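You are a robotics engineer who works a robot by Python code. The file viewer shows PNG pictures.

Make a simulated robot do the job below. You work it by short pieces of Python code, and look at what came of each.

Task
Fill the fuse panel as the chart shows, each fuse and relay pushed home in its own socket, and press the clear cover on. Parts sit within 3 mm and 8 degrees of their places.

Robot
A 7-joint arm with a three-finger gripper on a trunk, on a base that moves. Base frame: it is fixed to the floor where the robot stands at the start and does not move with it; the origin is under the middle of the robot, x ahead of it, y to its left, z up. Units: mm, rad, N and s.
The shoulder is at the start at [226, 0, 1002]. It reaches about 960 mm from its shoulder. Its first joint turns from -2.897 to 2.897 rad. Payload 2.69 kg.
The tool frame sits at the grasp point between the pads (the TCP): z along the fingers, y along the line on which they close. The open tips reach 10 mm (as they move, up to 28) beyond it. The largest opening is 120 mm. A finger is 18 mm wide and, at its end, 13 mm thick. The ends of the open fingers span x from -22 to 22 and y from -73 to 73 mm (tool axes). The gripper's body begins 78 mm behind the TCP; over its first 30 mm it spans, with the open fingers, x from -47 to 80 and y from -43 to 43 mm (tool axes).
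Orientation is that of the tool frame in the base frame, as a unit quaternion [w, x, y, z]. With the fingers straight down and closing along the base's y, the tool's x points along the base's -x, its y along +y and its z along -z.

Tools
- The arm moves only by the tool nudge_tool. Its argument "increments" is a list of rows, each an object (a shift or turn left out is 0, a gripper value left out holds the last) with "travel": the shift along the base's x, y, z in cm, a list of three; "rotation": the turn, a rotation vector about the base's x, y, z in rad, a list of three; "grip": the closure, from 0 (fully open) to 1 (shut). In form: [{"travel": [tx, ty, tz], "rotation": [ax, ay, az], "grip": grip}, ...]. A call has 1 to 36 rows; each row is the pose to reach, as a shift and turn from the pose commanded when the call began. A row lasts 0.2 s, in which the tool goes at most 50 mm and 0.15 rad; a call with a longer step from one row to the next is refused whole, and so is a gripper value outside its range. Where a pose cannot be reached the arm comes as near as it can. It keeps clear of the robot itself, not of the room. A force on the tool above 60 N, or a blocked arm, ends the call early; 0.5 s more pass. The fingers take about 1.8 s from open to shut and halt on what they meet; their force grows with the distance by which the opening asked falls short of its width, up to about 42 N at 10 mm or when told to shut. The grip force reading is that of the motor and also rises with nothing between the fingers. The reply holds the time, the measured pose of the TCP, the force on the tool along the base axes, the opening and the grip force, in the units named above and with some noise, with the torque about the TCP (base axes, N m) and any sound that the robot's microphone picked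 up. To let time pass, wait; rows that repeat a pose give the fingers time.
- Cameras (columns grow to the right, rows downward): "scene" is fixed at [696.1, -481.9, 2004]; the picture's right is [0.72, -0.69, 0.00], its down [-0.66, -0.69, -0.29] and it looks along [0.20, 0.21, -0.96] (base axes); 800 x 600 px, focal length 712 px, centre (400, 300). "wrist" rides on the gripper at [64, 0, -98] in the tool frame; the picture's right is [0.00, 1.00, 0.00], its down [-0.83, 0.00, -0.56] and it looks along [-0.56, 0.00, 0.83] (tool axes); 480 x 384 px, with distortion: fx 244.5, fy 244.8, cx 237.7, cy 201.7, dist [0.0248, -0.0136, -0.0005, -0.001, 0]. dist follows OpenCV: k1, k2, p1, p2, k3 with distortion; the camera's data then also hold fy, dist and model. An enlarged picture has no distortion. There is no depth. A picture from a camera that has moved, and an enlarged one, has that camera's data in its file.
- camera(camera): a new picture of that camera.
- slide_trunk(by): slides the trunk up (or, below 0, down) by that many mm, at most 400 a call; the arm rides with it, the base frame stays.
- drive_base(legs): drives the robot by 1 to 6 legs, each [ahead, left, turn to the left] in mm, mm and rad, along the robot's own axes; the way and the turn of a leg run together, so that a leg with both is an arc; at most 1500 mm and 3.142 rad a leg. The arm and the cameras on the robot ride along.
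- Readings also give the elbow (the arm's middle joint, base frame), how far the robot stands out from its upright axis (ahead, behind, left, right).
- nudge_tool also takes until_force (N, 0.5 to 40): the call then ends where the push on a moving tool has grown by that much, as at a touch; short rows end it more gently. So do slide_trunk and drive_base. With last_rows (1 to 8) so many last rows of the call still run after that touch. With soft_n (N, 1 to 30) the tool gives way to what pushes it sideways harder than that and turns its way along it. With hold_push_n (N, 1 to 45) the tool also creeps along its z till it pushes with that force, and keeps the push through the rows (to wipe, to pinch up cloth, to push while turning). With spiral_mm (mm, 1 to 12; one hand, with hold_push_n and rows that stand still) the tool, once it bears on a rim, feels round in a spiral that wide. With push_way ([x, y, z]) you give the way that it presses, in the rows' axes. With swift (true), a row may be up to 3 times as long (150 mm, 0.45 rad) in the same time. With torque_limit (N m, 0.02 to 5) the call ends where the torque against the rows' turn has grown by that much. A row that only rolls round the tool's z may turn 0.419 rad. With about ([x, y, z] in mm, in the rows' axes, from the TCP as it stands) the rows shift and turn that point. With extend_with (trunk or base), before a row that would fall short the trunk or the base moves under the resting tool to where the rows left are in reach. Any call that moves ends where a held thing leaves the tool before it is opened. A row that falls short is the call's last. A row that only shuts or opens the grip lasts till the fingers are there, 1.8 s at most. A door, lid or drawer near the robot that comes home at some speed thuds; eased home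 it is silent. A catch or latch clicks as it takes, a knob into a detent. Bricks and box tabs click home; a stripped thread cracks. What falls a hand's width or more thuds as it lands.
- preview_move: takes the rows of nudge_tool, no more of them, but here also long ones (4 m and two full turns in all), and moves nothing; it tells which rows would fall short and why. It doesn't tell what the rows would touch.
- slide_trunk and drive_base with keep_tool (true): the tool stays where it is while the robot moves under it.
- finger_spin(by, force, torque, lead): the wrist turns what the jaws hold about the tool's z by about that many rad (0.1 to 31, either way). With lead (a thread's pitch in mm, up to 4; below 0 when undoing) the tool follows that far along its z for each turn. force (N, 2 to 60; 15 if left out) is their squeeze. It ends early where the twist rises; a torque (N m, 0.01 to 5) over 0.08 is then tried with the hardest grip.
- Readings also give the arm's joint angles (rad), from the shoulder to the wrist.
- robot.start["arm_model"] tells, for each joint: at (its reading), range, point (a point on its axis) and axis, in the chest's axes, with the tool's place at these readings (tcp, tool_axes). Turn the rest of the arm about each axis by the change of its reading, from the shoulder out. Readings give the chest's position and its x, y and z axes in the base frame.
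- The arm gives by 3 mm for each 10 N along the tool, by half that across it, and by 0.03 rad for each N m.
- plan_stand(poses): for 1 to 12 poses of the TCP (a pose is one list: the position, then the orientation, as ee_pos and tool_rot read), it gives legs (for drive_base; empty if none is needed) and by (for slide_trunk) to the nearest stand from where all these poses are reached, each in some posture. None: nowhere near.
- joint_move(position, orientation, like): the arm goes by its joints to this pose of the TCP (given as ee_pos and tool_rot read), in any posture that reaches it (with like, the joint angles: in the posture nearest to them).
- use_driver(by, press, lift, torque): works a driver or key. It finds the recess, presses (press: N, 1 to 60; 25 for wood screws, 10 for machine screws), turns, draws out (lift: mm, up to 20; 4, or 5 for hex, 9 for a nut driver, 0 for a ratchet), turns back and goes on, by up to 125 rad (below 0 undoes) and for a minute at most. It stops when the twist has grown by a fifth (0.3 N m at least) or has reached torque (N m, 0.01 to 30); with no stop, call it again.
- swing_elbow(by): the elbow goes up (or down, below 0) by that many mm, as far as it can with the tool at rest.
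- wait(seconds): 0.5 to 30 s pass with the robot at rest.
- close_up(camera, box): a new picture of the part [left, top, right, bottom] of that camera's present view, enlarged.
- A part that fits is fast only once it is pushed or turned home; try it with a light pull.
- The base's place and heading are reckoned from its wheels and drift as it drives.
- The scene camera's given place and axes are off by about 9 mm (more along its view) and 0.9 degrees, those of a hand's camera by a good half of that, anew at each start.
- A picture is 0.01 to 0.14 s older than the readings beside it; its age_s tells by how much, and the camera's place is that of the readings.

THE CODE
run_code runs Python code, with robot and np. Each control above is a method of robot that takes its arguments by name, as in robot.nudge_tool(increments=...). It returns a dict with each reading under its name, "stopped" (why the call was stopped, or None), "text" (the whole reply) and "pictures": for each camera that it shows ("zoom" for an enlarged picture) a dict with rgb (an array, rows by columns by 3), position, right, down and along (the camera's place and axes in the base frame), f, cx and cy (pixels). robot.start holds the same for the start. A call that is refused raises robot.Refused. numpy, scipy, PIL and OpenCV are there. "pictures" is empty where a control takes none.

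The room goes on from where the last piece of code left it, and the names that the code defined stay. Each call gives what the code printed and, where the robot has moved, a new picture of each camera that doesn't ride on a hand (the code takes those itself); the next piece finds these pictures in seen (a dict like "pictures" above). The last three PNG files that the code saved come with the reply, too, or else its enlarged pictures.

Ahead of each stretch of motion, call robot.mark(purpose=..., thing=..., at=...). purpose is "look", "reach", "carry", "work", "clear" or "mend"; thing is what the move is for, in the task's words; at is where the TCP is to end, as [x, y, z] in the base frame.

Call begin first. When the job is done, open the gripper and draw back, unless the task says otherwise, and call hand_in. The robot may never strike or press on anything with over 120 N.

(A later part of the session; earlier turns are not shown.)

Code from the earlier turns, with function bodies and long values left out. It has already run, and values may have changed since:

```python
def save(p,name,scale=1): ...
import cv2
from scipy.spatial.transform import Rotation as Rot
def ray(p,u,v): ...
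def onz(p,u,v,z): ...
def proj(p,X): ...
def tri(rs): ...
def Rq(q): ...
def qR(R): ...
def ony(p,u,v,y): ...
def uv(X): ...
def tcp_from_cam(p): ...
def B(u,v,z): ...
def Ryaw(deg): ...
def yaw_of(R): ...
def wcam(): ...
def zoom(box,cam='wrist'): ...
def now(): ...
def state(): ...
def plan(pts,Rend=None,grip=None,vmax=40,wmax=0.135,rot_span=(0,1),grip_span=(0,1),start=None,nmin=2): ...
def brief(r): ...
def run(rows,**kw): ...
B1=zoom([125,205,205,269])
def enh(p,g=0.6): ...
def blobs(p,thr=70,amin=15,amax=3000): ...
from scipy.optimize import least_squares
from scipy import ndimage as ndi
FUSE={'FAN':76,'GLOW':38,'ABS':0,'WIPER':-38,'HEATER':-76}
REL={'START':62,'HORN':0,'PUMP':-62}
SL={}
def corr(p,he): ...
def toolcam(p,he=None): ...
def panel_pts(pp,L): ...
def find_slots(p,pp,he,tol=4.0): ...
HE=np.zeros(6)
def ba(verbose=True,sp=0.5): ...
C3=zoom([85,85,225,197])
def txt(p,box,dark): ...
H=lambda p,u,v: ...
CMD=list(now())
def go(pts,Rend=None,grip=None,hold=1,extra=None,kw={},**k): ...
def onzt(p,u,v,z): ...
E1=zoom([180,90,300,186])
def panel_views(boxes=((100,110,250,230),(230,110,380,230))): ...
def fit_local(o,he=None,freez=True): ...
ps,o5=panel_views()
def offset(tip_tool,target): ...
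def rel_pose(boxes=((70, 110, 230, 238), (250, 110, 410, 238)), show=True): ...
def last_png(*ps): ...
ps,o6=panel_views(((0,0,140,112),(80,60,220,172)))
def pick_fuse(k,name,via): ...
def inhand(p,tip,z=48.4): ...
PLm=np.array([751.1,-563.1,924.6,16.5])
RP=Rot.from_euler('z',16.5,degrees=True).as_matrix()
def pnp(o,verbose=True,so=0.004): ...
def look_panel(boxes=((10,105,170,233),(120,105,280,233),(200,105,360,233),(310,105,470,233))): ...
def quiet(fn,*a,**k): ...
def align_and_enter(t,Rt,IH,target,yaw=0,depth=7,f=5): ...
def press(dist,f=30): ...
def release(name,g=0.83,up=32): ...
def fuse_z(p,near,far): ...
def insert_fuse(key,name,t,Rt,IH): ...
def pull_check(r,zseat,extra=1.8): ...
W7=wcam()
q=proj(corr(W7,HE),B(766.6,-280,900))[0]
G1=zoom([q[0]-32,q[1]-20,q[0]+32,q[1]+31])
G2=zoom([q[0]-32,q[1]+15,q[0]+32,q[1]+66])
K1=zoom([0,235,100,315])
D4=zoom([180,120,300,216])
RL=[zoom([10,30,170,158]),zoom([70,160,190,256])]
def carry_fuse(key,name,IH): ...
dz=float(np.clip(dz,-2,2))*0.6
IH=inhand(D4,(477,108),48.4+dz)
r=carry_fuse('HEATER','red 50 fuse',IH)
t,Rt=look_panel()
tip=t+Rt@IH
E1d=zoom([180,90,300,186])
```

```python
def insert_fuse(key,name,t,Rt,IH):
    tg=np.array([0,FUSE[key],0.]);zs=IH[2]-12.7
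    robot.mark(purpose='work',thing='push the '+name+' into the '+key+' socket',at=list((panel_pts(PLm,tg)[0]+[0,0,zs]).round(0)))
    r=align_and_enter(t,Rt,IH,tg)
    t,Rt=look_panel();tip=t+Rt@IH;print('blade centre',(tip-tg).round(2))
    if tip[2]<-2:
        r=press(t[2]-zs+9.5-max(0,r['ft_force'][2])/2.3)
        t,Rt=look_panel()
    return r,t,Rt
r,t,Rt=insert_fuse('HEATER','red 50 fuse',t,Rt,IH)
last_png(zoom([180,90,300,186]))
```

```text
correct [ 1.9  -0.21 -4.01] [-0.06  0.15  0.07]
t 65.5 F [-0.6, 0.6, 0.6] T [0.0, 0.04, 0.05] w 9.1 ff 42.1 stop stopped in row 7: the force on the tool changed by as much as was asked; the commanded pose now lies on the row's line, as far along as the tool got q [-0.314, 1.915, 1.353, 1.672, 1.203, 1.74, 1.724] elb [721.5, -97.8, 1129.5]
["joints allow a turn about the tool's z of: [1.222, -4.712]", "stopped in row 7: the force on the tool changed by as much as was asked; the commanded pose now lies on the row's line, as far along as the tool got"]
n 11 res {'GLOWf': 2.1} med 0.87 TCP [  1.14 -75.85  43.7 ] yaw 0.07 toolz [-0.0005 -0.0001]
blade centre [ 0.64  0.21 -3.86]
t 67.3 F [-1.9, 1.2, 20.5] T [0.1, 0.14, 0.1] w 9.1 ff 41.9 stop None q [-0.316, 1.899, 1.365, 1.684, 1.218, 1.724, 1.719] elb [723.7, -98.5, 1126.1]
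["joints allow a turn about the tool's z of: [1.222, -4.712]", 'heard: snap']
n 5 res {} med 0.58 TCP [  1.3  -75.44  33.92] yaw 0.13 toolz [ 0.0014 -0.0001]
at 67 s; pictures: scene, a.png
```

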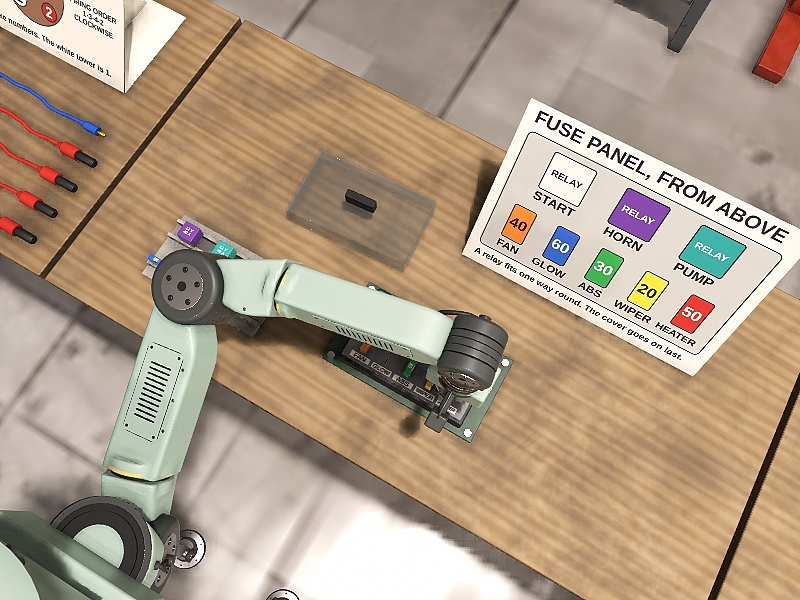

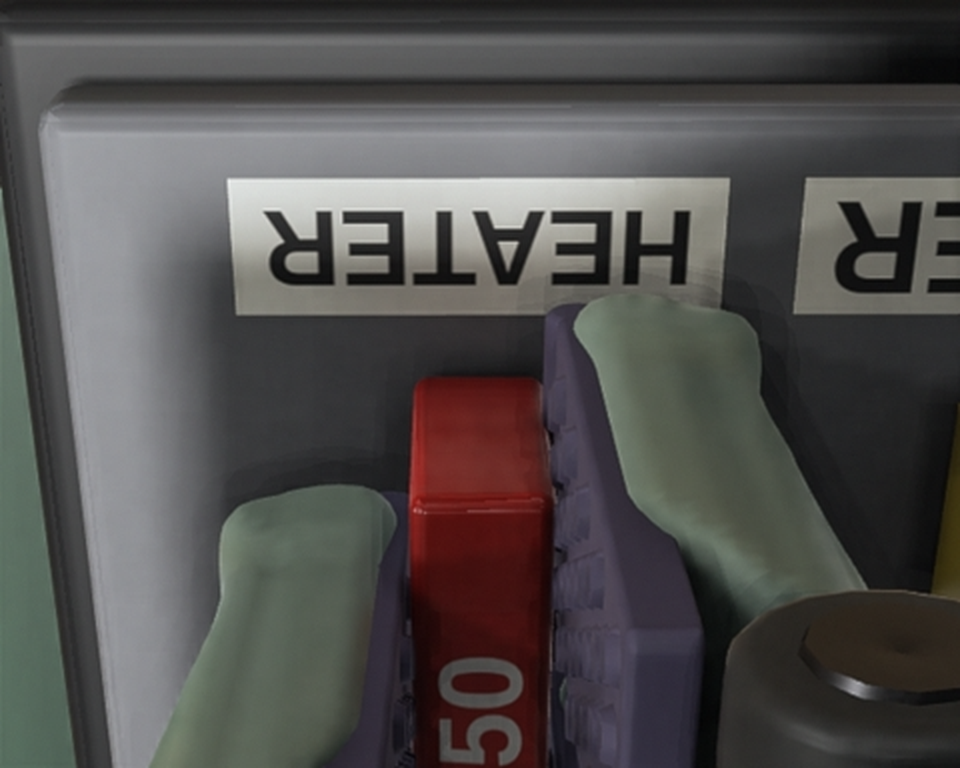

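```python
robot.mark(purpose='work',thing='check the red 50 fuse with a light pull',at=list(now()[0].round(0)))
assert pull_check(r,t[2])
release('red 50 fuse')
t,Rt=look_panel();print('pnp',uv(B(*PLm[:3])+RP@t),'cmd',uv(CMD[0]))
CMD[0]=0.3*CMD[0]+0.7*(B(*PLm[:3])+RP@t)
r=pick_fuse('b','blue 60 fuse',[B(740,-560,1003)])
D5=zoom([180,120,300,216]);last_png(wcam(),D5)
```

```text
t 68.0 F [-3.4, 0.3, -2.3] T [0.02, 0.12, 0.09] w 9.1 ff 41.4 stop None q [-0.314, 1.902, 1.363, 1.681, 1.213, 1.731, 1.719] elb [721.6, -92.5, 1124.9]
["joints allow a turn about the tool's z of: [1.222, -4.712]"]
n 5 res {} med 0.65 TCP [  1.55 -75.74  34.17] yaw 0.17 toolz [-0.0043  0.0036]
t 69.9 F [-0.2, -0.3, -0.1] T [0.02, 0.02, 0.01] w 20.1 ff 0.1 stop None q [-0.302, 1.943, 1.326, 1.623, 1.176, 1.778, 1.738] elb [717.2, -104.9, 1139.9]
["joints allow a turn about the tool's z of: [1.222, -4.712]"]
n 12 res {} med 0.54 TCP [  3.27 -76.98  67.54] yaw 0.38 toolz [-0.0102  0.007 ]
pnp [ 754.8 -640.1  992.1] cmd [ 753.7 -639.1  991.7]
t 75.0 F [-0.2, 0.5, -0.3] T [0.02, -0.02, -0.02] w 9.1 ff 38.8 stop None q [-1.597, 1.827, 1.299, 1.915, 1.237, 1.731, 1.208] elb [352.5, 79.4, 1102.7]
['mean force: [0.17, 0.01, -0.08]', "joints allow a turn about the tool's z of: [1.745, -1.047]"]
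uvz [ 700.43 -119.97  935.7 ] yaw 106.01 toolz [ 0.0018  0.0047 -1.    ]
at 75 s; pictures: scene, a.png, b.png
```

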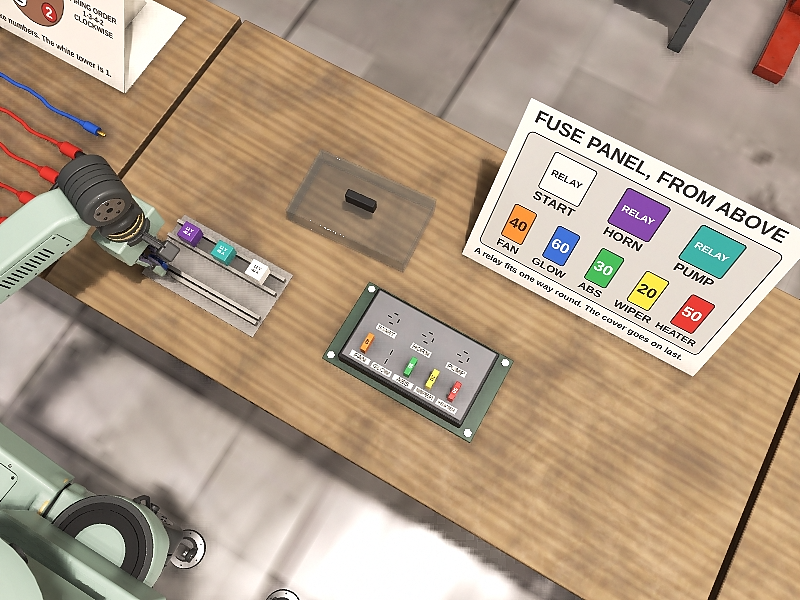

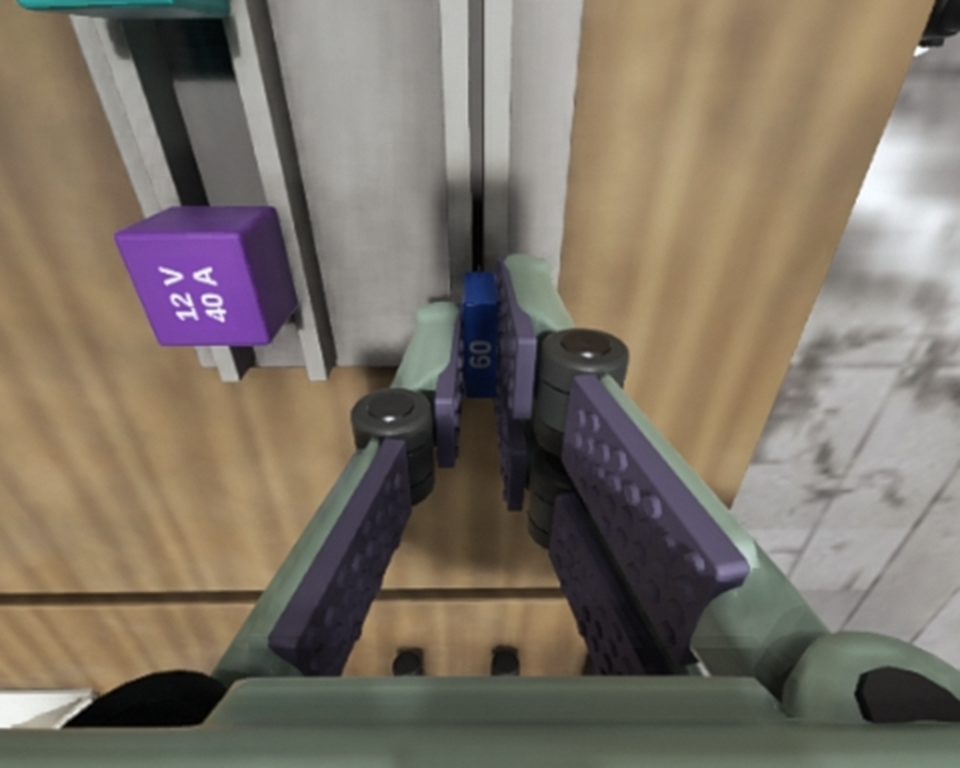

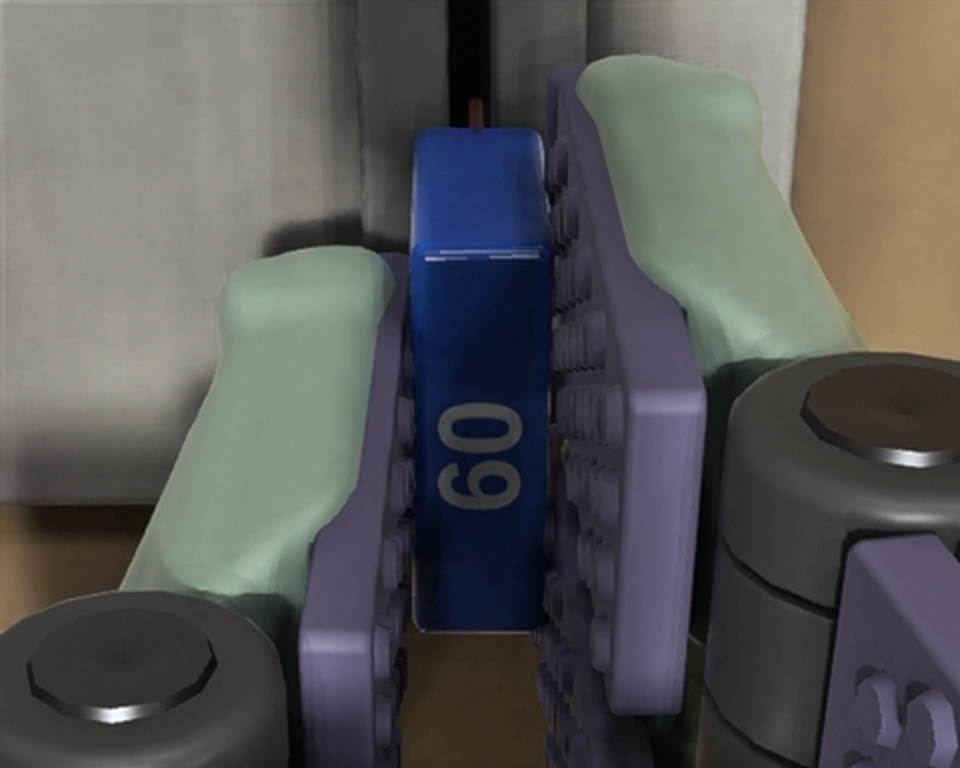

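```python
RL.append(zoom([45,85,175,189]))
dz=fuse_z(D5,247,631);print('dz',dz)
dz=float(np.clip(dz,-2,2))*0.6
IH=inhand(D5,(476,99),48.4+dz);print(IH)
r=carry_fuse('GLOW','blue 60 fuse',IH)
state()
t,Rt=look_panel();tip=t+Rt@IH;print('blade centre',(tip-[0,38,0]).round(2))
E1e=zoom([180,90,300,186]);last_png(wcam(),E1e)
```

```text
dz 0.6579274407810035
[ 7.53675511e-01 -1.17496501e-03  4.87947565e+01]
t 78.9 F [-0.8, 0.0, -0.5] T [0.01, 0.0, 0.0] w 9.1 ff 41.5 stop None q [-0.637, 1.927, 1.269, 1.841, 1.14, 1.747, 1.854] elb [653.9, -16.3, 1136.2]
['mean force: [-0.04, -0.01, 0.07]', "joints allow a turn about the tool's z of: [1.222, -4.887]"]
uvz [ 750.9  -525.19  979.11] yaw 16.34 toolz [-0.0014 -0.0011 -1.    ]
n 4 res {} med 0.52 TCP [ 0.68 37.85 53.25] yaw -0.19 toolz [-0.001  -0.0019]
blade centre [-0.12 -0.24  4.45]
at 79 s; pictures: scene, a.png, b.png
```

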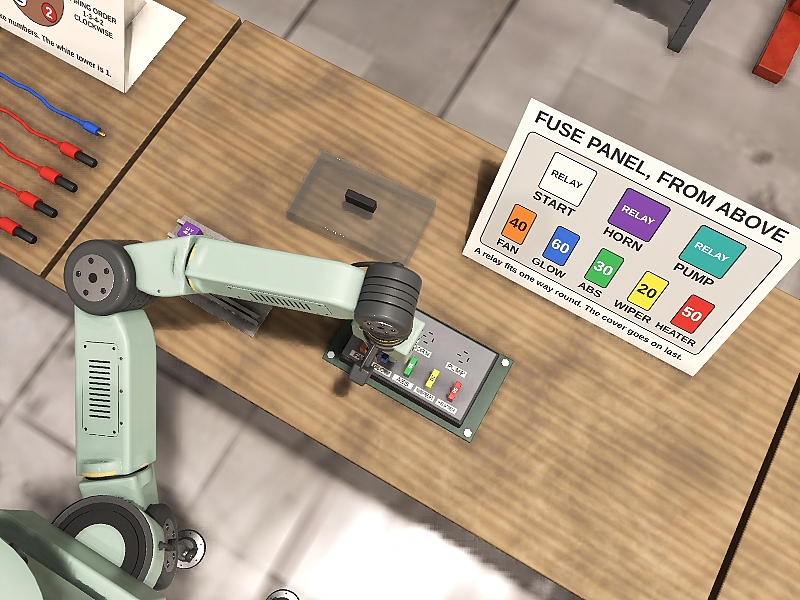

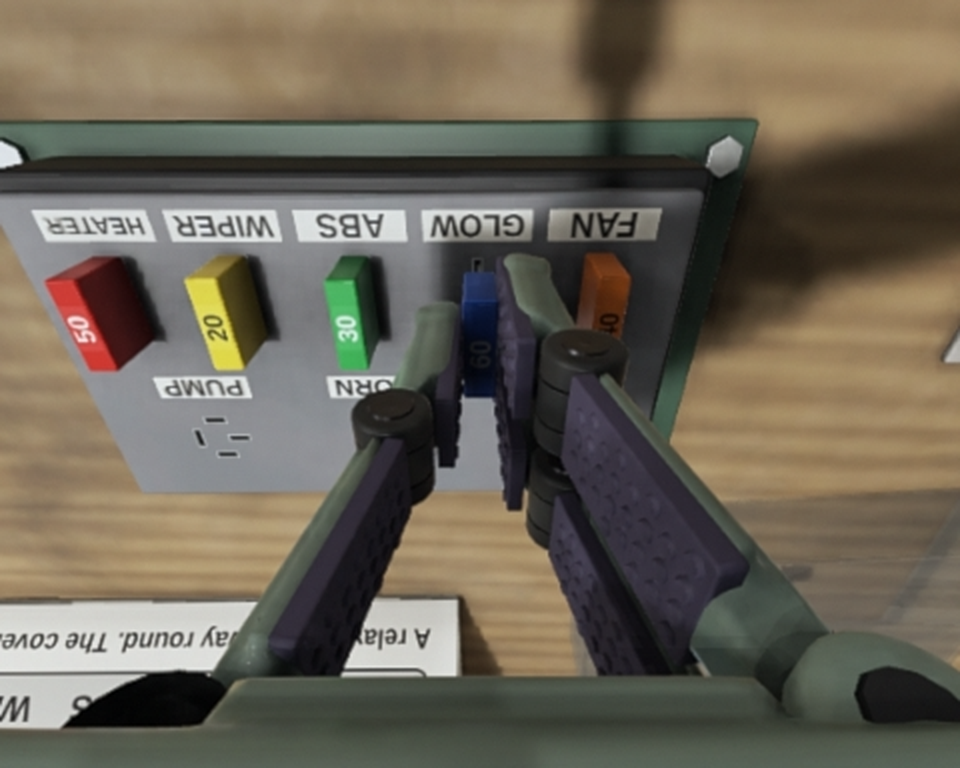

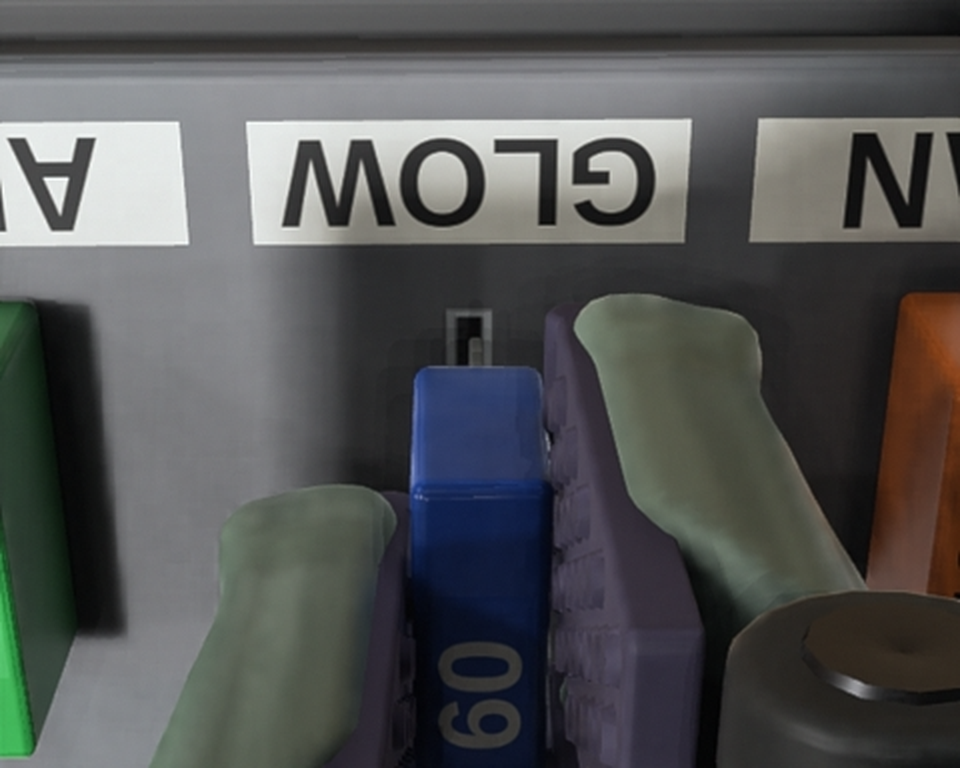

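```python
def on_panel(p,u,v,t,Rt,z=0):
    o,d=ray(toolcam(p),u,v);o=t+Rt@o;d=Rt@d;return o+d*(z-o[2])/d[2]
def label_corners(p,t,Rt,L):
    # L: nominal rectangle (a0,a1,b0,b1); fit its four edges in the picture
    a0,a1,b0,b1=L;g=cv2.cvtColor(p['rgb'],cv2.COLOR_RGB2GRAY).astype(np.float32);c=toolcam(p)
    pr=lambda X:proj(c,(np.atleast_2d(X)-t)@Rt)
    lines=[]
    for A,Bq,nrm in [((a0,b0),(a0,b1),(-1,0)),((a0,b1),(a1,b1),(0,1)),((a1,b1),(a1,b0),(1,0)),((a1,b0),(a0,b0),(0,-1))]:
        pts=[]
        for s in np.linspace(0.12,0.88,14):
            m=np.array(A)*(1-s)+np.array(Bq)*s;ds=np.linspace(-1.0,1.8,57)
            q=pr(np.c_[m[0]+ds*nrm[0],m[1]+ds*nrm[1],0*ds])
            if q.min()<1 or q[:,0].max()>g.shape[1]-2 or q[:,1].max()>g.shape[0]-2: continue
            v=ndi.map_coordinates(g,[q[:,1],q[:,0]],order=1);gr=-np.gradient(v);i=int(np.argmax(gr))
            if i<6 or i>len(ds)-7 or v[i-6]<1.25*v[i+6] or v[i-6]-v[i+6]<30: continue
            w=np.clip(gr[i-6:i+7],0,None)**2;pts.append((q[i-6:i+7]*w[:,None]).sum(0)/w.sum())
        if len(pts)<11: lines.append(None);continue
        pts=np.array(pts);m=pts.mean(0);vv=np.linalg.svd(pts-m)[2]
        lines.append((m,vv[1]) if np.abs((pts-m)@vv[1]).max()<0.6 else None)
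    out={}
    for i,(nm) in enumerate(['01','11','10','00']):
        l1,l2=lines[i],lines[(i+1)%4]
        if l1 and l2: out[nm]=np.linalg.solve(np.array([l1[1],l2[1]]),[l1[1]@l1[0],l2[1]@l2[0]])
    return out
t5,R5=pnp(o5)
print([on_panel(E1,u/2,v/2,t5,R5).round(2) for u,v in [(249,93),(685,93),(678,215),(256,214)]])
pA=o5[0][0];print([on_panel(pA,u,v,t5,R5).round(2) for u,v in [(100,234),(241,235),(247,268),(110,267)]])
```

```text
n 16 res {} med 0.79 TCP [ 1.03  1.03 59.11] yaw 0.15 toolz [-0.0015 -0.0037]
[array([-27.35, -16.41,   0.  ]), array([-27.41,  16.66,   0.  ]), array([-18.35,  16.71,   0.  ]), array([-18.37, -16.39,   0.  ])]
[array([ 29.39, -78.05,   0.  ]), array([ 29.62, -45.77,   0.  ]), array([ 38.56, -45.6 ,   0.  ]), array([ 38.32, -77.83,   0.  ])]
at 79 s; pictures: none, as the robot has not moved
```

```python
LAB={k:(-27.35,-18.35,b-16.5,b+16.5) for k,b in FUSE.items()}
LAB.update({k:(29.5,38.5,b-16.2,b+16.2) for k,b in REL.items()})
p5=list({id(q[0]):q[0] for q in o5}.values())+[E1]
for p in p5:
    for k,L in LAB.items():
        c=label_corners(p,t5,R5,L)
        if c: print(k,{n:(on_panel(p,*q,t5,R5)[:2]-[0,(L[2]+L[3])/2]).round(2).tolist() for n,q in c.items()})
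p6=list({id(q[0]):q[0] for q in o6}.values());t6,R6=pnp(o6)
for p in p6:
    for k,L in LAB.items():
        c=label_corners(p,t6,R6,L)
        if c: print(k,{n:(on_panel(p,*q,t6,R6)[:2]-[0,(L[2]+L[3])/2]).round(2).tolist() for n,q in c.items()})
```

```text
PUMP {'01': [29.28, 16.63], '11': [38.34, 16.61], '10': [38.33, -16.38], '00': [29.31, -16.41]}
ABS {'01': [-27.43, 16.58], '11': [-18.43, 16.57], '10': [-18.43, -16.5], '00': [-27.46, -16.48]}
n 10 res {} med 0.75 TCP [ -7.25 123.51  68.28] yaw 51.10 toolz [-0.0028 -0.0034]
HORN {'11': [38.31, 16.6]}
START {'01': [29.31, 16.51], '11': [38.33, 16.51], '10': [38.31, -16.49], '00': [29.28, -16.48]}
at 79 s; pictures: none, as the robot has not moved
```

```python
LAB={k:(-27.42,-18.42,b-16.5,b+16.5) for k,b in FUSE.items()}
LAB.update({k:(29.3,38.3,b-16.5,b+16.5) for k,b in REL.items()})
LC={}
for k,L in LAB.items():
    for n in ['00','01','10','11']: LC[k+n]=(L[int(n[0])],L[2+int(n[1])],0)
ALL=dict(SL);ALL.update(LC)
USED=set(FUSE)
def pnp(o,verbose=True,so=0.004):
    P,R=tcp_from_cam(o[0][0]);t0=RP.T@(P-B(*PLm[:3]));R0=RP.T@R
    def res(x):
        Rt=Rot.from_rotvec(x[3:]).as_matrix()@R0
        r=[(proj(toolcam(p),Rt.T@(np.array(ALL[k])-x[:3]))[0]-[u,v])/p['f']/0.0005 for p,k,u,v in o]
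        return np.concatenate(r+[x[3:]/so])
    s=least_squares(res,np.r_[t0,0,0,0],loss='soft_l1');s=least_squares(res,s.x,loss='cauchy',f_scale=1.5);x=s.x
    Rt=Rot.from_rotvec(x[3:]).as_matrix()@R0
    e=np.linalg.norm(s.fun[:-3].reshape(-1,2),axis=1)
    if verbose: print('n',len(o),'res',{q[1]:round(float(v),1) for q,v in zip(o,e) if v>3},'med %.2f'%np.median(e),'TCP',x[:3].round(2),'yaw %.2f'%yaw_of(Rt),'toolz',Rt[:2,2].round(4))
    return x[:3],Rt
def look_panel(boxes=((10,90,180,226),(110,90,280,226),(200,90,370,226),(300,90,470,226))):
    ps,o=panel_views(boxes);o=[q for q in o if q[1][:-1] not in USED]
    P,R=tcp_from_cam(ps[0]);t=RP.T@(P-B(*PLm[:3]));Rt=RP.T@R
    if len(o)>=3: t,Rt=pnp(o,False)
    for it in range(2):
        o2=list(o)
        for p in ps:
            for k,L in LAB.items():
                o2+=[(p,k+n,q[0],q[1]) for n,q in label_corners(p,t,Rt,L).items()]
        if len(o2)<3: print('no marks, readings used',t.round(2));return t,Rt
        t,Rt=pnp(o2,it==1)
    return t,Rt
t,Rt=look_panel();tip=t+Rt@IH;print('blade centre',(tip-[0,38,0]).round(2))
print(on_panel(E1e,469.5/2,317/2,t,Rt))
last_png(E1e)
```

```text
n 33 res {} med 0.84 TCP [ 0.28 38.59 54.38] yaw -0.25 toolz [-0.0039 -0.0019]
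blade centre [-0.66  0.5   5.59]
[-12.64652042  38.09888744   0.        ]
at 79 s; pictures: a.png
```

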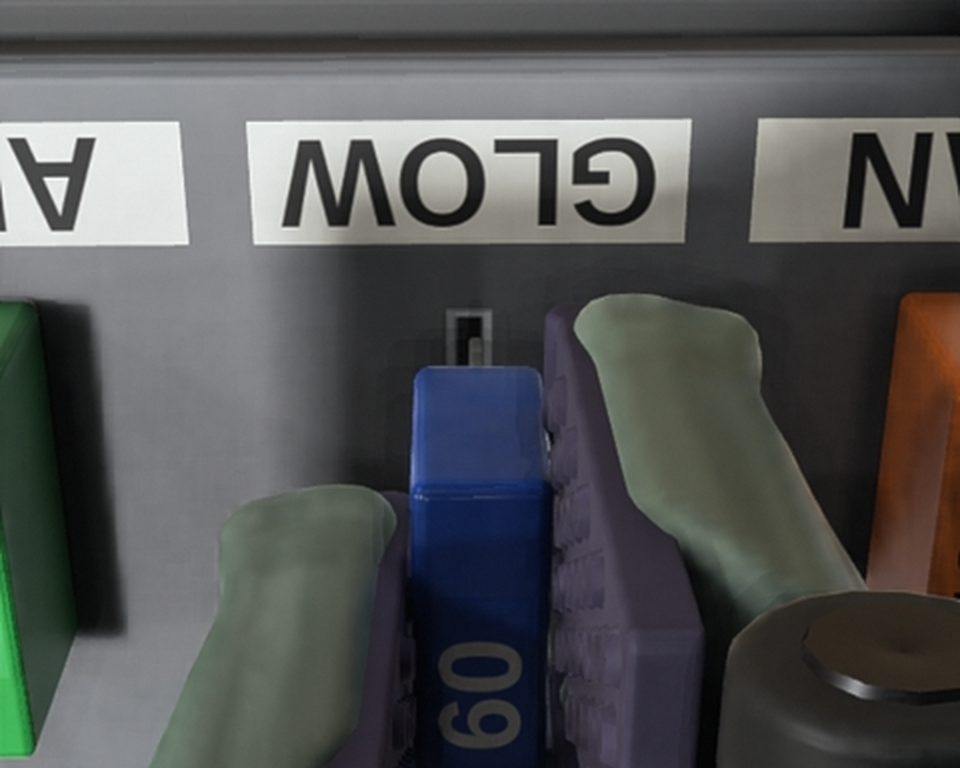

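```python
r,t,Rt=insert_fuse('GLOW','blue 60 fuse',t,Rt,IH)
last_png(zoom([180,90,300,186]))
```

```text
correct [ 0.47 -0.49 -5.59] [ 0.06 -0.22  0.25]
t 81.1 F [0.3, -0.3, -1.8] T [0.01, 0.03, 0.06] w 9.1 ff 41.3 stop stopped in row 7: the force on the tool changed by as much as was asked; the commanded pose now lies on the row's line, as far along as the tool got q [-0.637, 1.915, 1.283, 1.854, 1.152, 1.735, 1.847] elb [653.5, -11.0, 1129.8]
["joints allow a turn about the tool's z of: [1.222, -4.887]", "stopped in row 7: the force on the tool changed by as much as was asked; the commanded pose now lies on the row's line, as far along as the tool got"]
n 27 res {} med 0.66 TCP [ 0.94 38.25 44.23] yaw -0.09 toolz [-0.0047 -0.0026]
blade centre [-0.04  0.13 -4.56]
t 82.6 F [-1.1, 4.2, 22.1] T [0.12, 0.1, 0.07] w 9.1 ff 41.9 stop None q [-0.637, 1.904, 1.293, 1.868, 1.169, 1.721, 1.84] elb [652.7, -12.9, 1127.7]
["joints allow a turn about the tool's z of: [1.222, -4.887]", 'heard: snap']
n 22 res {} med 0.85 TCP [ 0.38 38.22 37.37] yaw 0.04 toolz [ 0.0028 -0.0027]
at 83 s; pictures: scene, a.png
```

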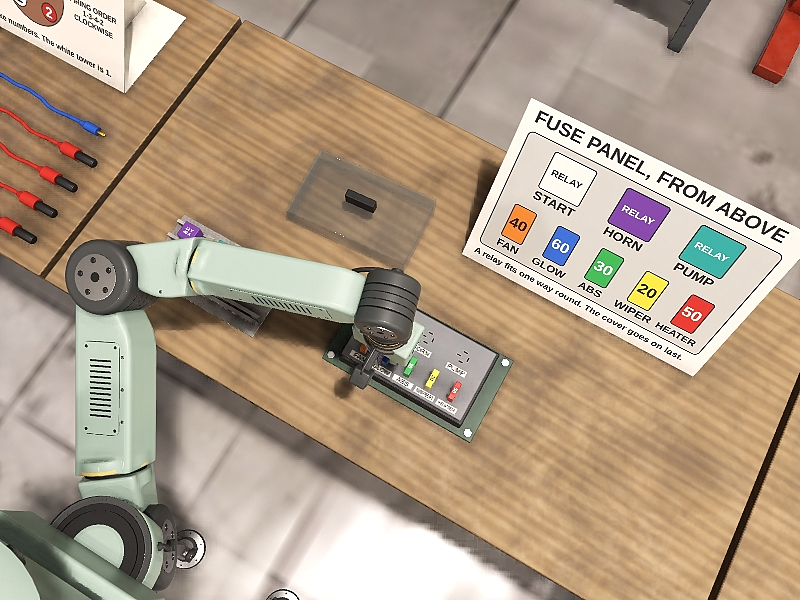

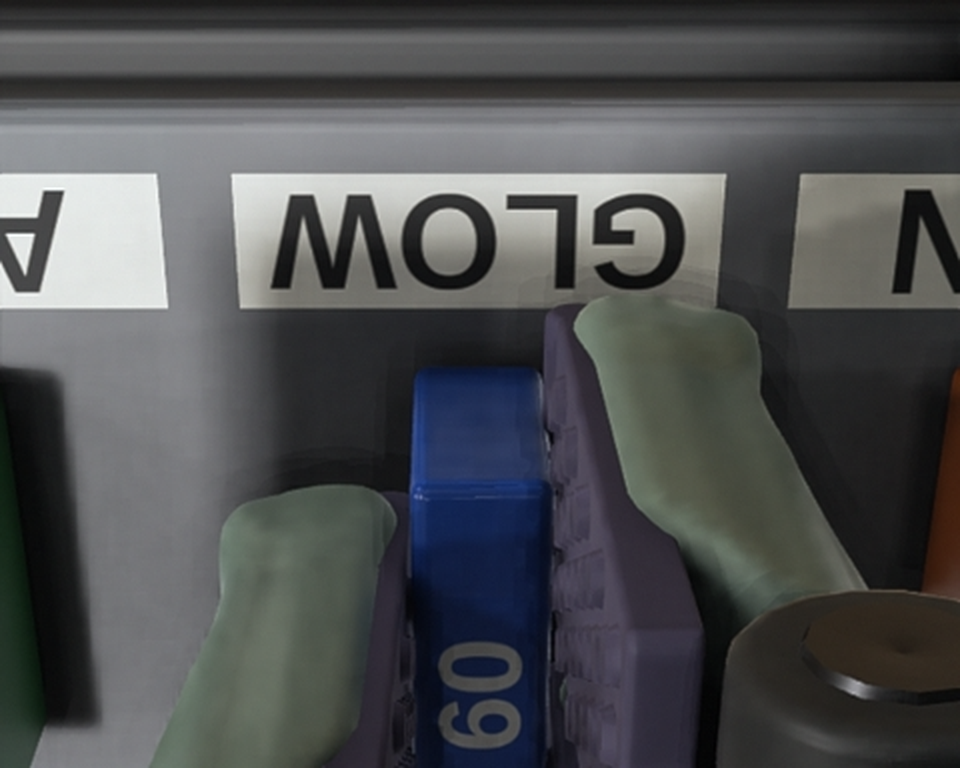

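```python
rb,tb=r,t
cG=corr(G1,HE)
zr=896.6
pts={'bl':(293,270),'br':(636,241)}
for n,q in pts.items(): print(n,uv(onz(cG,q[0]/2,q[1]/2,zr)))
for n,q in {'tfl':(289,542),'tfr':(655,509),'tbl':(340,753),'tbr':(688,724)}.items(): print(n,uv(onz(cG,q[0]/2,q[1]/2,922.8)))
for L in (10,11,12):
    print(L,[uv(onz(cG,q[0]/2,q[1]/2,zr-L))[:2] for q in [(428,182),(503,176),(375,234),(523,241),(597,235)]])
save(RL[0],'a.png',2);save(RL[1],'b.png',2);save(RL[2],'c.png',2)
```

```text
bl [ 782.2 -282.8  896.6]
br [ 754.5 -282.7  896.6]
tfl [ 781.9 -285.1  922.8]
tfr [ 754.5 -285.5  922.8]
tbl [ 781.8 -257.3  922.8]
tbr [ 754.3 -257.6  922.8]
10 [array([ 771.4, -279.8]), array([ 765.2, -279.7]), array([ 776.6, -273.8]), array([ 764.4, -271.2]), array([ 758.1, -271.2])]
11 [array([ 771.6, -278.6]), array([ 765.3, -278.5]), array([ 776.8, -272.5]), array([ 764.5, -269.9]), array([ 758.2, -269.9])]
12 [array([ 771.7, -277.3]), array([ 765.3, -277.3]), array([ 777. , -271.3]), array([ 764.6, -268.7]), array([ 758.2, -268.6])]
at 83 s; pictures: a.png, b.png, c.png
```

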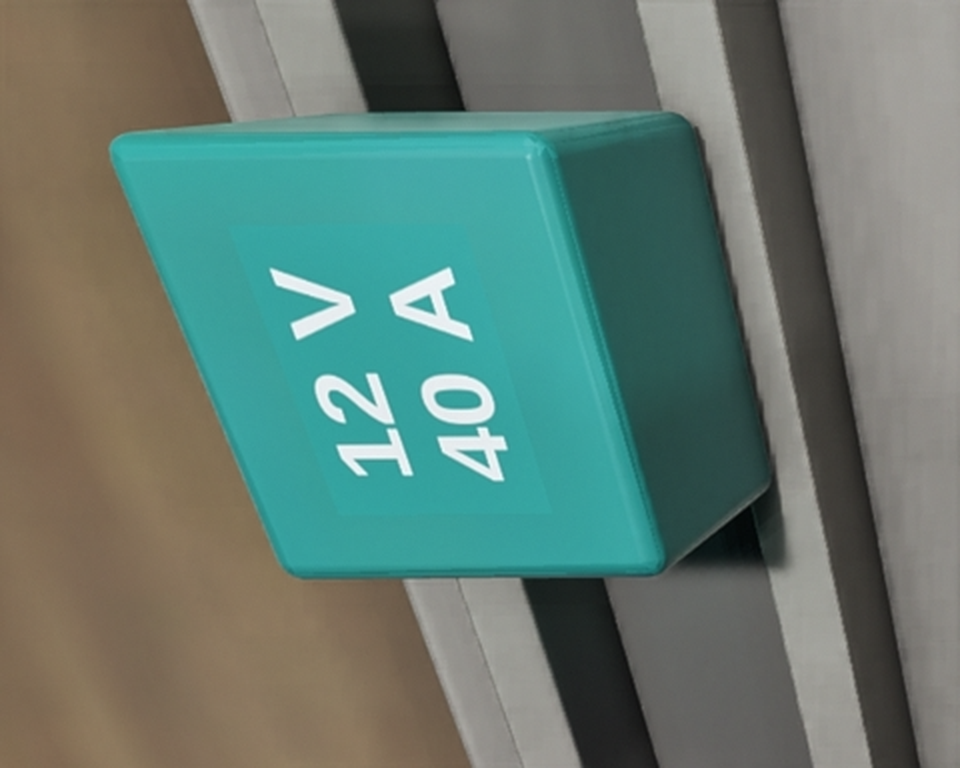

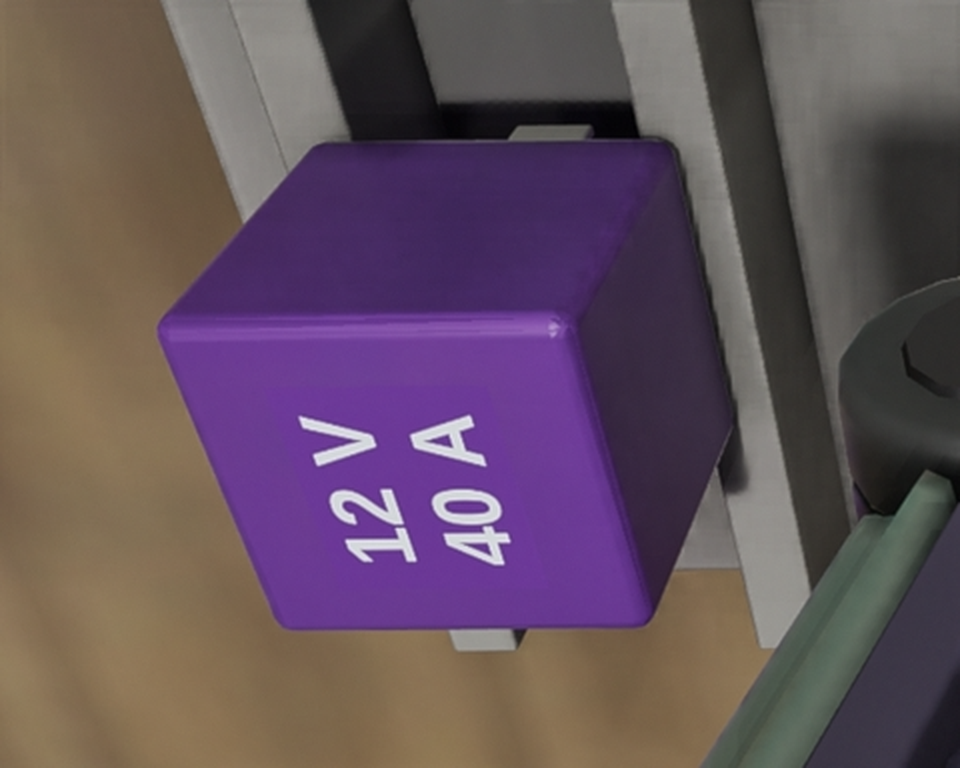

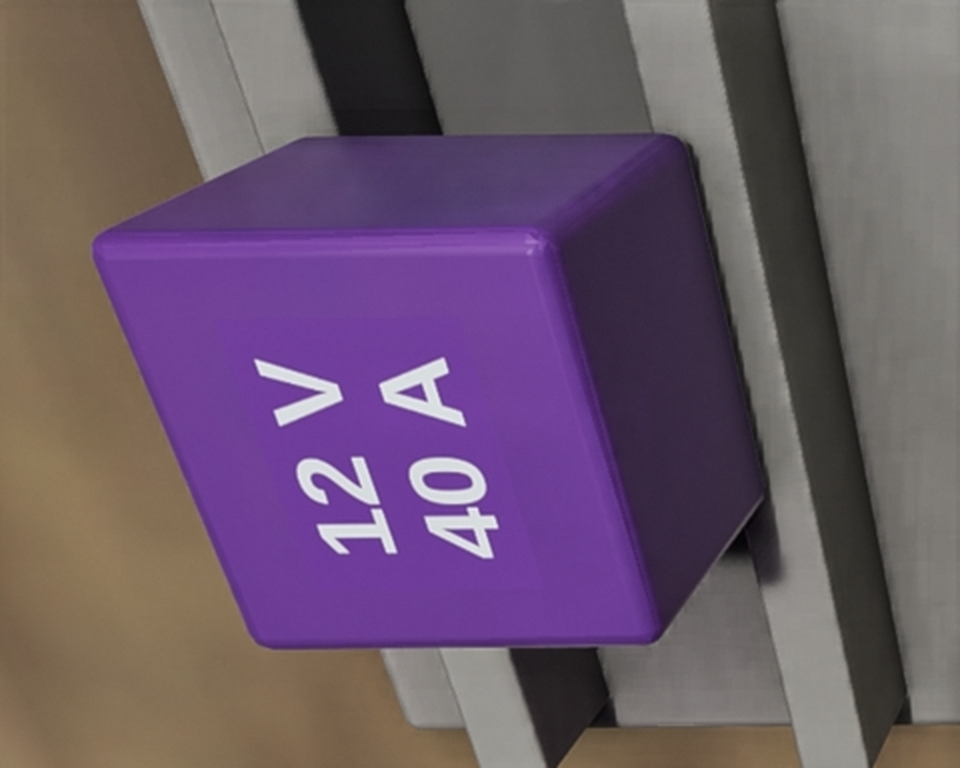

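```python
def topc(p,qs,z=921.5):
    X=np.array([onz(corr(p,HE),u/2,v/2,z) for u,v in qs]);print([uv(x)[:2] for x in X],uv(X.mean(0)));return X.mean(0)
topc(RL[0],[(104,138),(553,137),(667,577),(290,578)]);topc(RL[1],[(155,321),(572,320),(653,628),(283,629)]);topc(RL[2],[(88,238),(553,236),(660,645),(260,648)])
topc(C3,[(154,500),(467,498),(516,762),(236,763)]);topc(B1,[(158,418),(500,416),(552,656),(230,657)])
robot.mark(purpose='work',thing='check the blue 60 fuse with a light pull',at=list(now()[0].round(0)))
assert pull_check(rb,tb[2])
release('blue 60 fuse')
t,Rt=look_panel();print('pnp',uv(B(*PLm[:3])+RP@t),'cmd',uv(CMD[0]))
CMD[0]=0.3*CMD[0]+0.7*(B(*PLm[:3])+RP@t)
RT={'w':B(767.0,-270.3,921.5),'t':B(766.6,-204.3,921.5),'p':B(766.3,-138.3,921.5)}
G=RT['w']+[0,0,13]
robot.mark(purpose='reach',thing='white relay',at=list(G.round(0)))
r=go([B(756,-470,1003),G+B(0,-10,45),G+[0,0,26]],Ryaw(106.5),grip=0.62,rot_span=(0,0.75),hold=1,vmax=36)
state();W8=wcam();M1=zoom([170,100,310,212]);last_png(W8,M1)
```

```text
[array([ 781.2, -217. ]), array([ 753.3, -217.1]), array([ 753.4, -189.4]), array([ 780.8, -189.4])] [ 767.2 -203.2  921.5]
[array([ 780.6, -150.7]), array([ 753.1, -150.7]), array([ 753. , -123.2]), array([ 780.3, -123.3])] [ 766.8 -137.   921.5]
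[array([ 781.7, -151.3]), array([ 753.8, -151.3]), array([ 753.9, -123.8]), array([ 781.4, -123.7])] [ 767.7 -137.5  921.5]
[array([ 781.5, -283.8]), array([ 753.8, -284.1]), array([ 754.1, -256.4]), array([ 781.4, -256.2])] [ 767.7 -270.1  921.5]
[array([ 782., -282.]), array([ 754.3, -282.2]), array([ 754.1, -254.3]), array([ 781.9, -254.1])] [ 768.1 -268.1  921.5]
t 83.3 F [-0.1, 0.3, -3.2] T [0.04, 0.02, 0.11] w 9.1 ff 42.3 stop None q [-0.639, 1.906, 1.29, 1.868, 1.164, 1.724, 1.84] elb [652.7, -12.9, 1127.7]
["joints allow a turn about the tool's z of: [1.222, -4.887]"]
n 22 res {} med 0.62 TCP [ 0.55 38.19 37.43] yaw 0.01 toolz [-0.0012 -0.0019]
t 84.8 F [0.5, -0.8, 0.4] T [-0.01, 0.0, -0.02] w 20.0 ff 0.0 stop None q [-0.628, 1.946, 1.243, 1.81, 1.121, 1.775, 1.857] elb [652.7, -17.0, 1141.7]
["joints allow a turn about the tool's z of: [1.222, -4.887]"]
n 37 res {} med 0.86 TCP [ 1.3  37.88 71.95] yaw -0.05 toolz [-0.0022 -0.0021]
pnp [ 752.2 -525.2  996.6] cmd [ 751.5 -525.   995.3]
t 88.7 F [0.3, 0.0, -0.4] T [0.0, -0.02, 0.01] w 45.5 ff 0.0 stop None q [-1.236, 1.941, 1.316, 1.874, 1.141, 1.691, 0.866] elb [474.4, 69.4, 1136.8]
["joints allow a turn about the tool's z of: [2.094, -0.873]"]
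uvz [ 767.37 -270.9   960.36] yaw 106.54 toolz [-0.0014  0.0025 -1.    ]
at 89 s; pictures: scene, a.png, b.png
```

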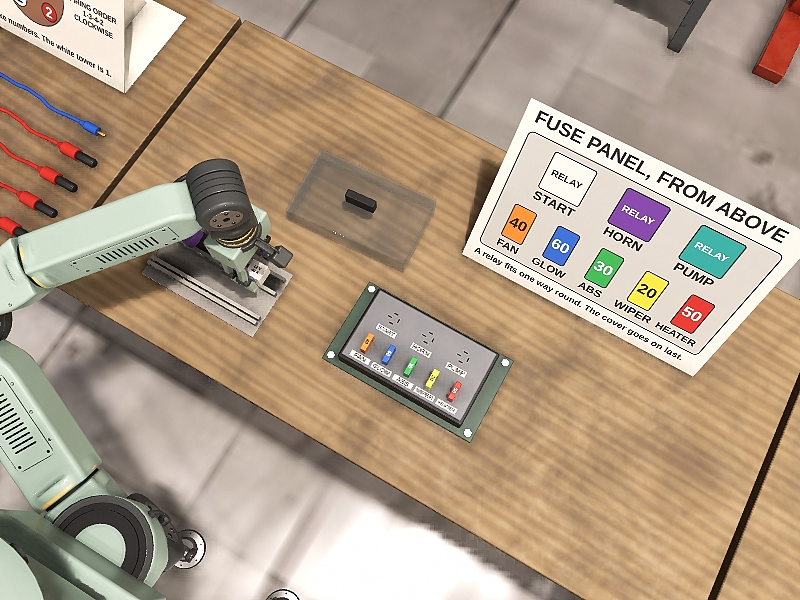

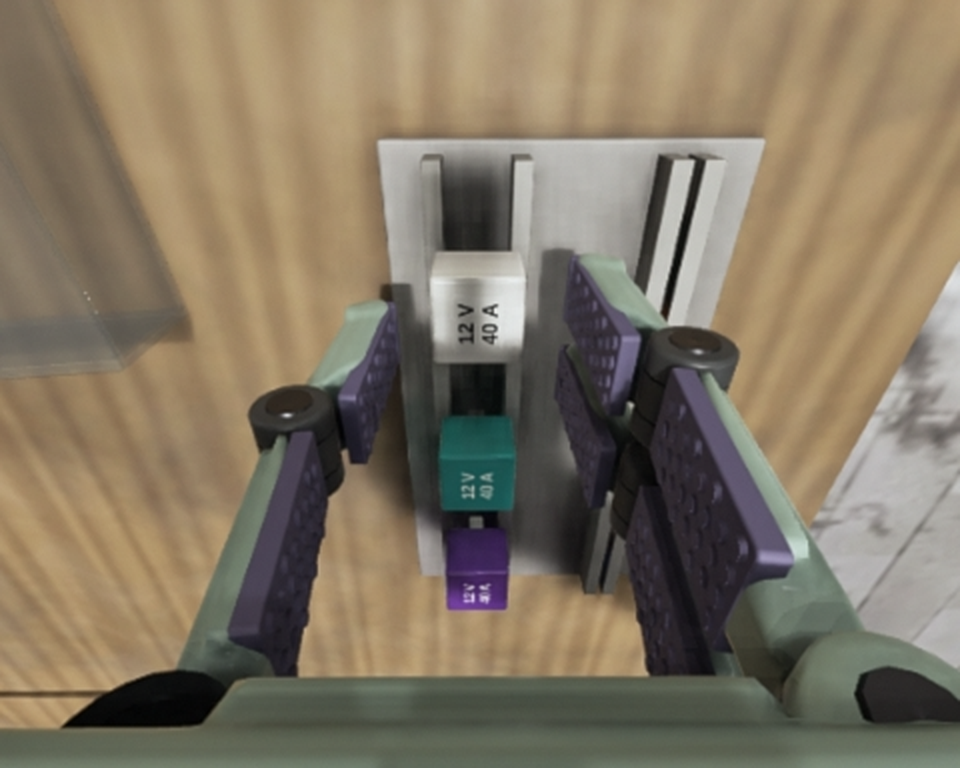

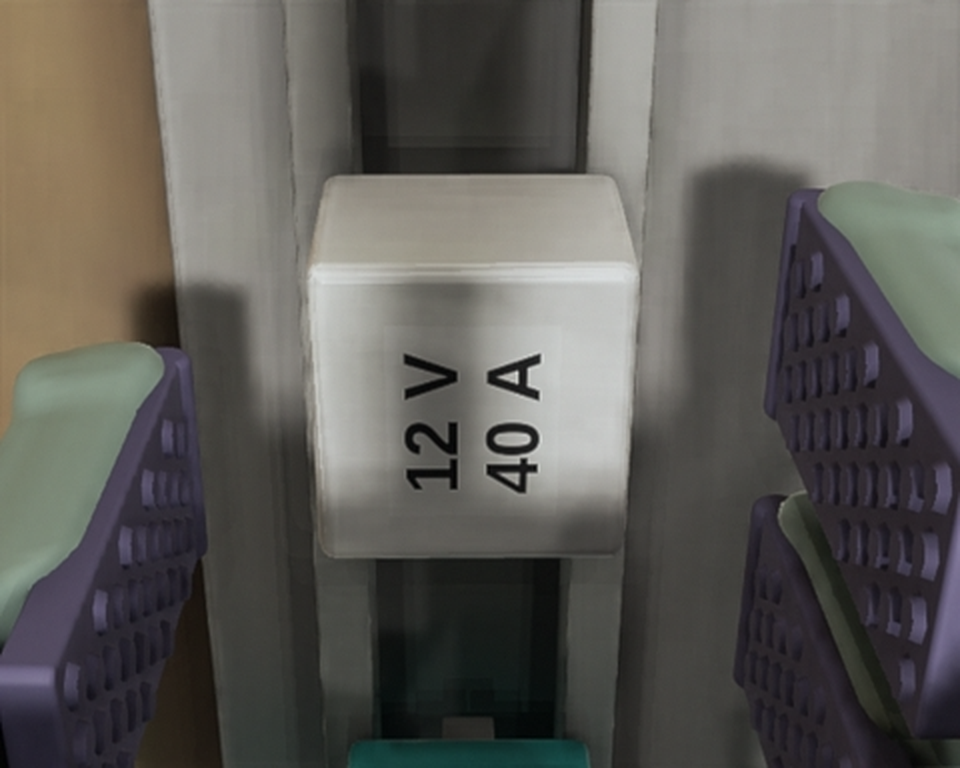

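```python
c=topc(M1,[(306,267),(639,266),(626,556),(318,556)])
P,R=now();d=c-P;print(uv(d))
G=CMD[0]+np.r_[d[:2],0];G[2]=934.0
r=go([G+[0,0,12],G],hold=1,extra=1.0,vmax=16)
state();M2=zoom([170,110,310,222]);last_png(wcam(),M2)
```

```text
[array([ 781.8, -283.1]), array([ 753.9, -283.3]), array([ 753.3, -255.5]), array([ 782. , -255.4])] [ 767.7 -269.3  921.5]
[  0.3   1.6 -38.9]
t 90.8 F [0.4, 0.0, -0.3] T [-0.02, -0.02, -0.01] w 28.1 ff 37.5 stop None q [-1.241, 1.908, 1.356, 1.911, 1.183, 1.655, 0.855] elb [470.3, 74.9, 1126.3]
['mean force: [0.22, 0.05, 0.16]', "joints allow a turn about the tool's z of: [2.094, -1.047]"]
uvz [ 766.51 -269.32  933.14] yaw 106.58 toolz [-0.0024  0.0037 -1.    ]
at 91 s; pictures: scene, a.png, b.png
```

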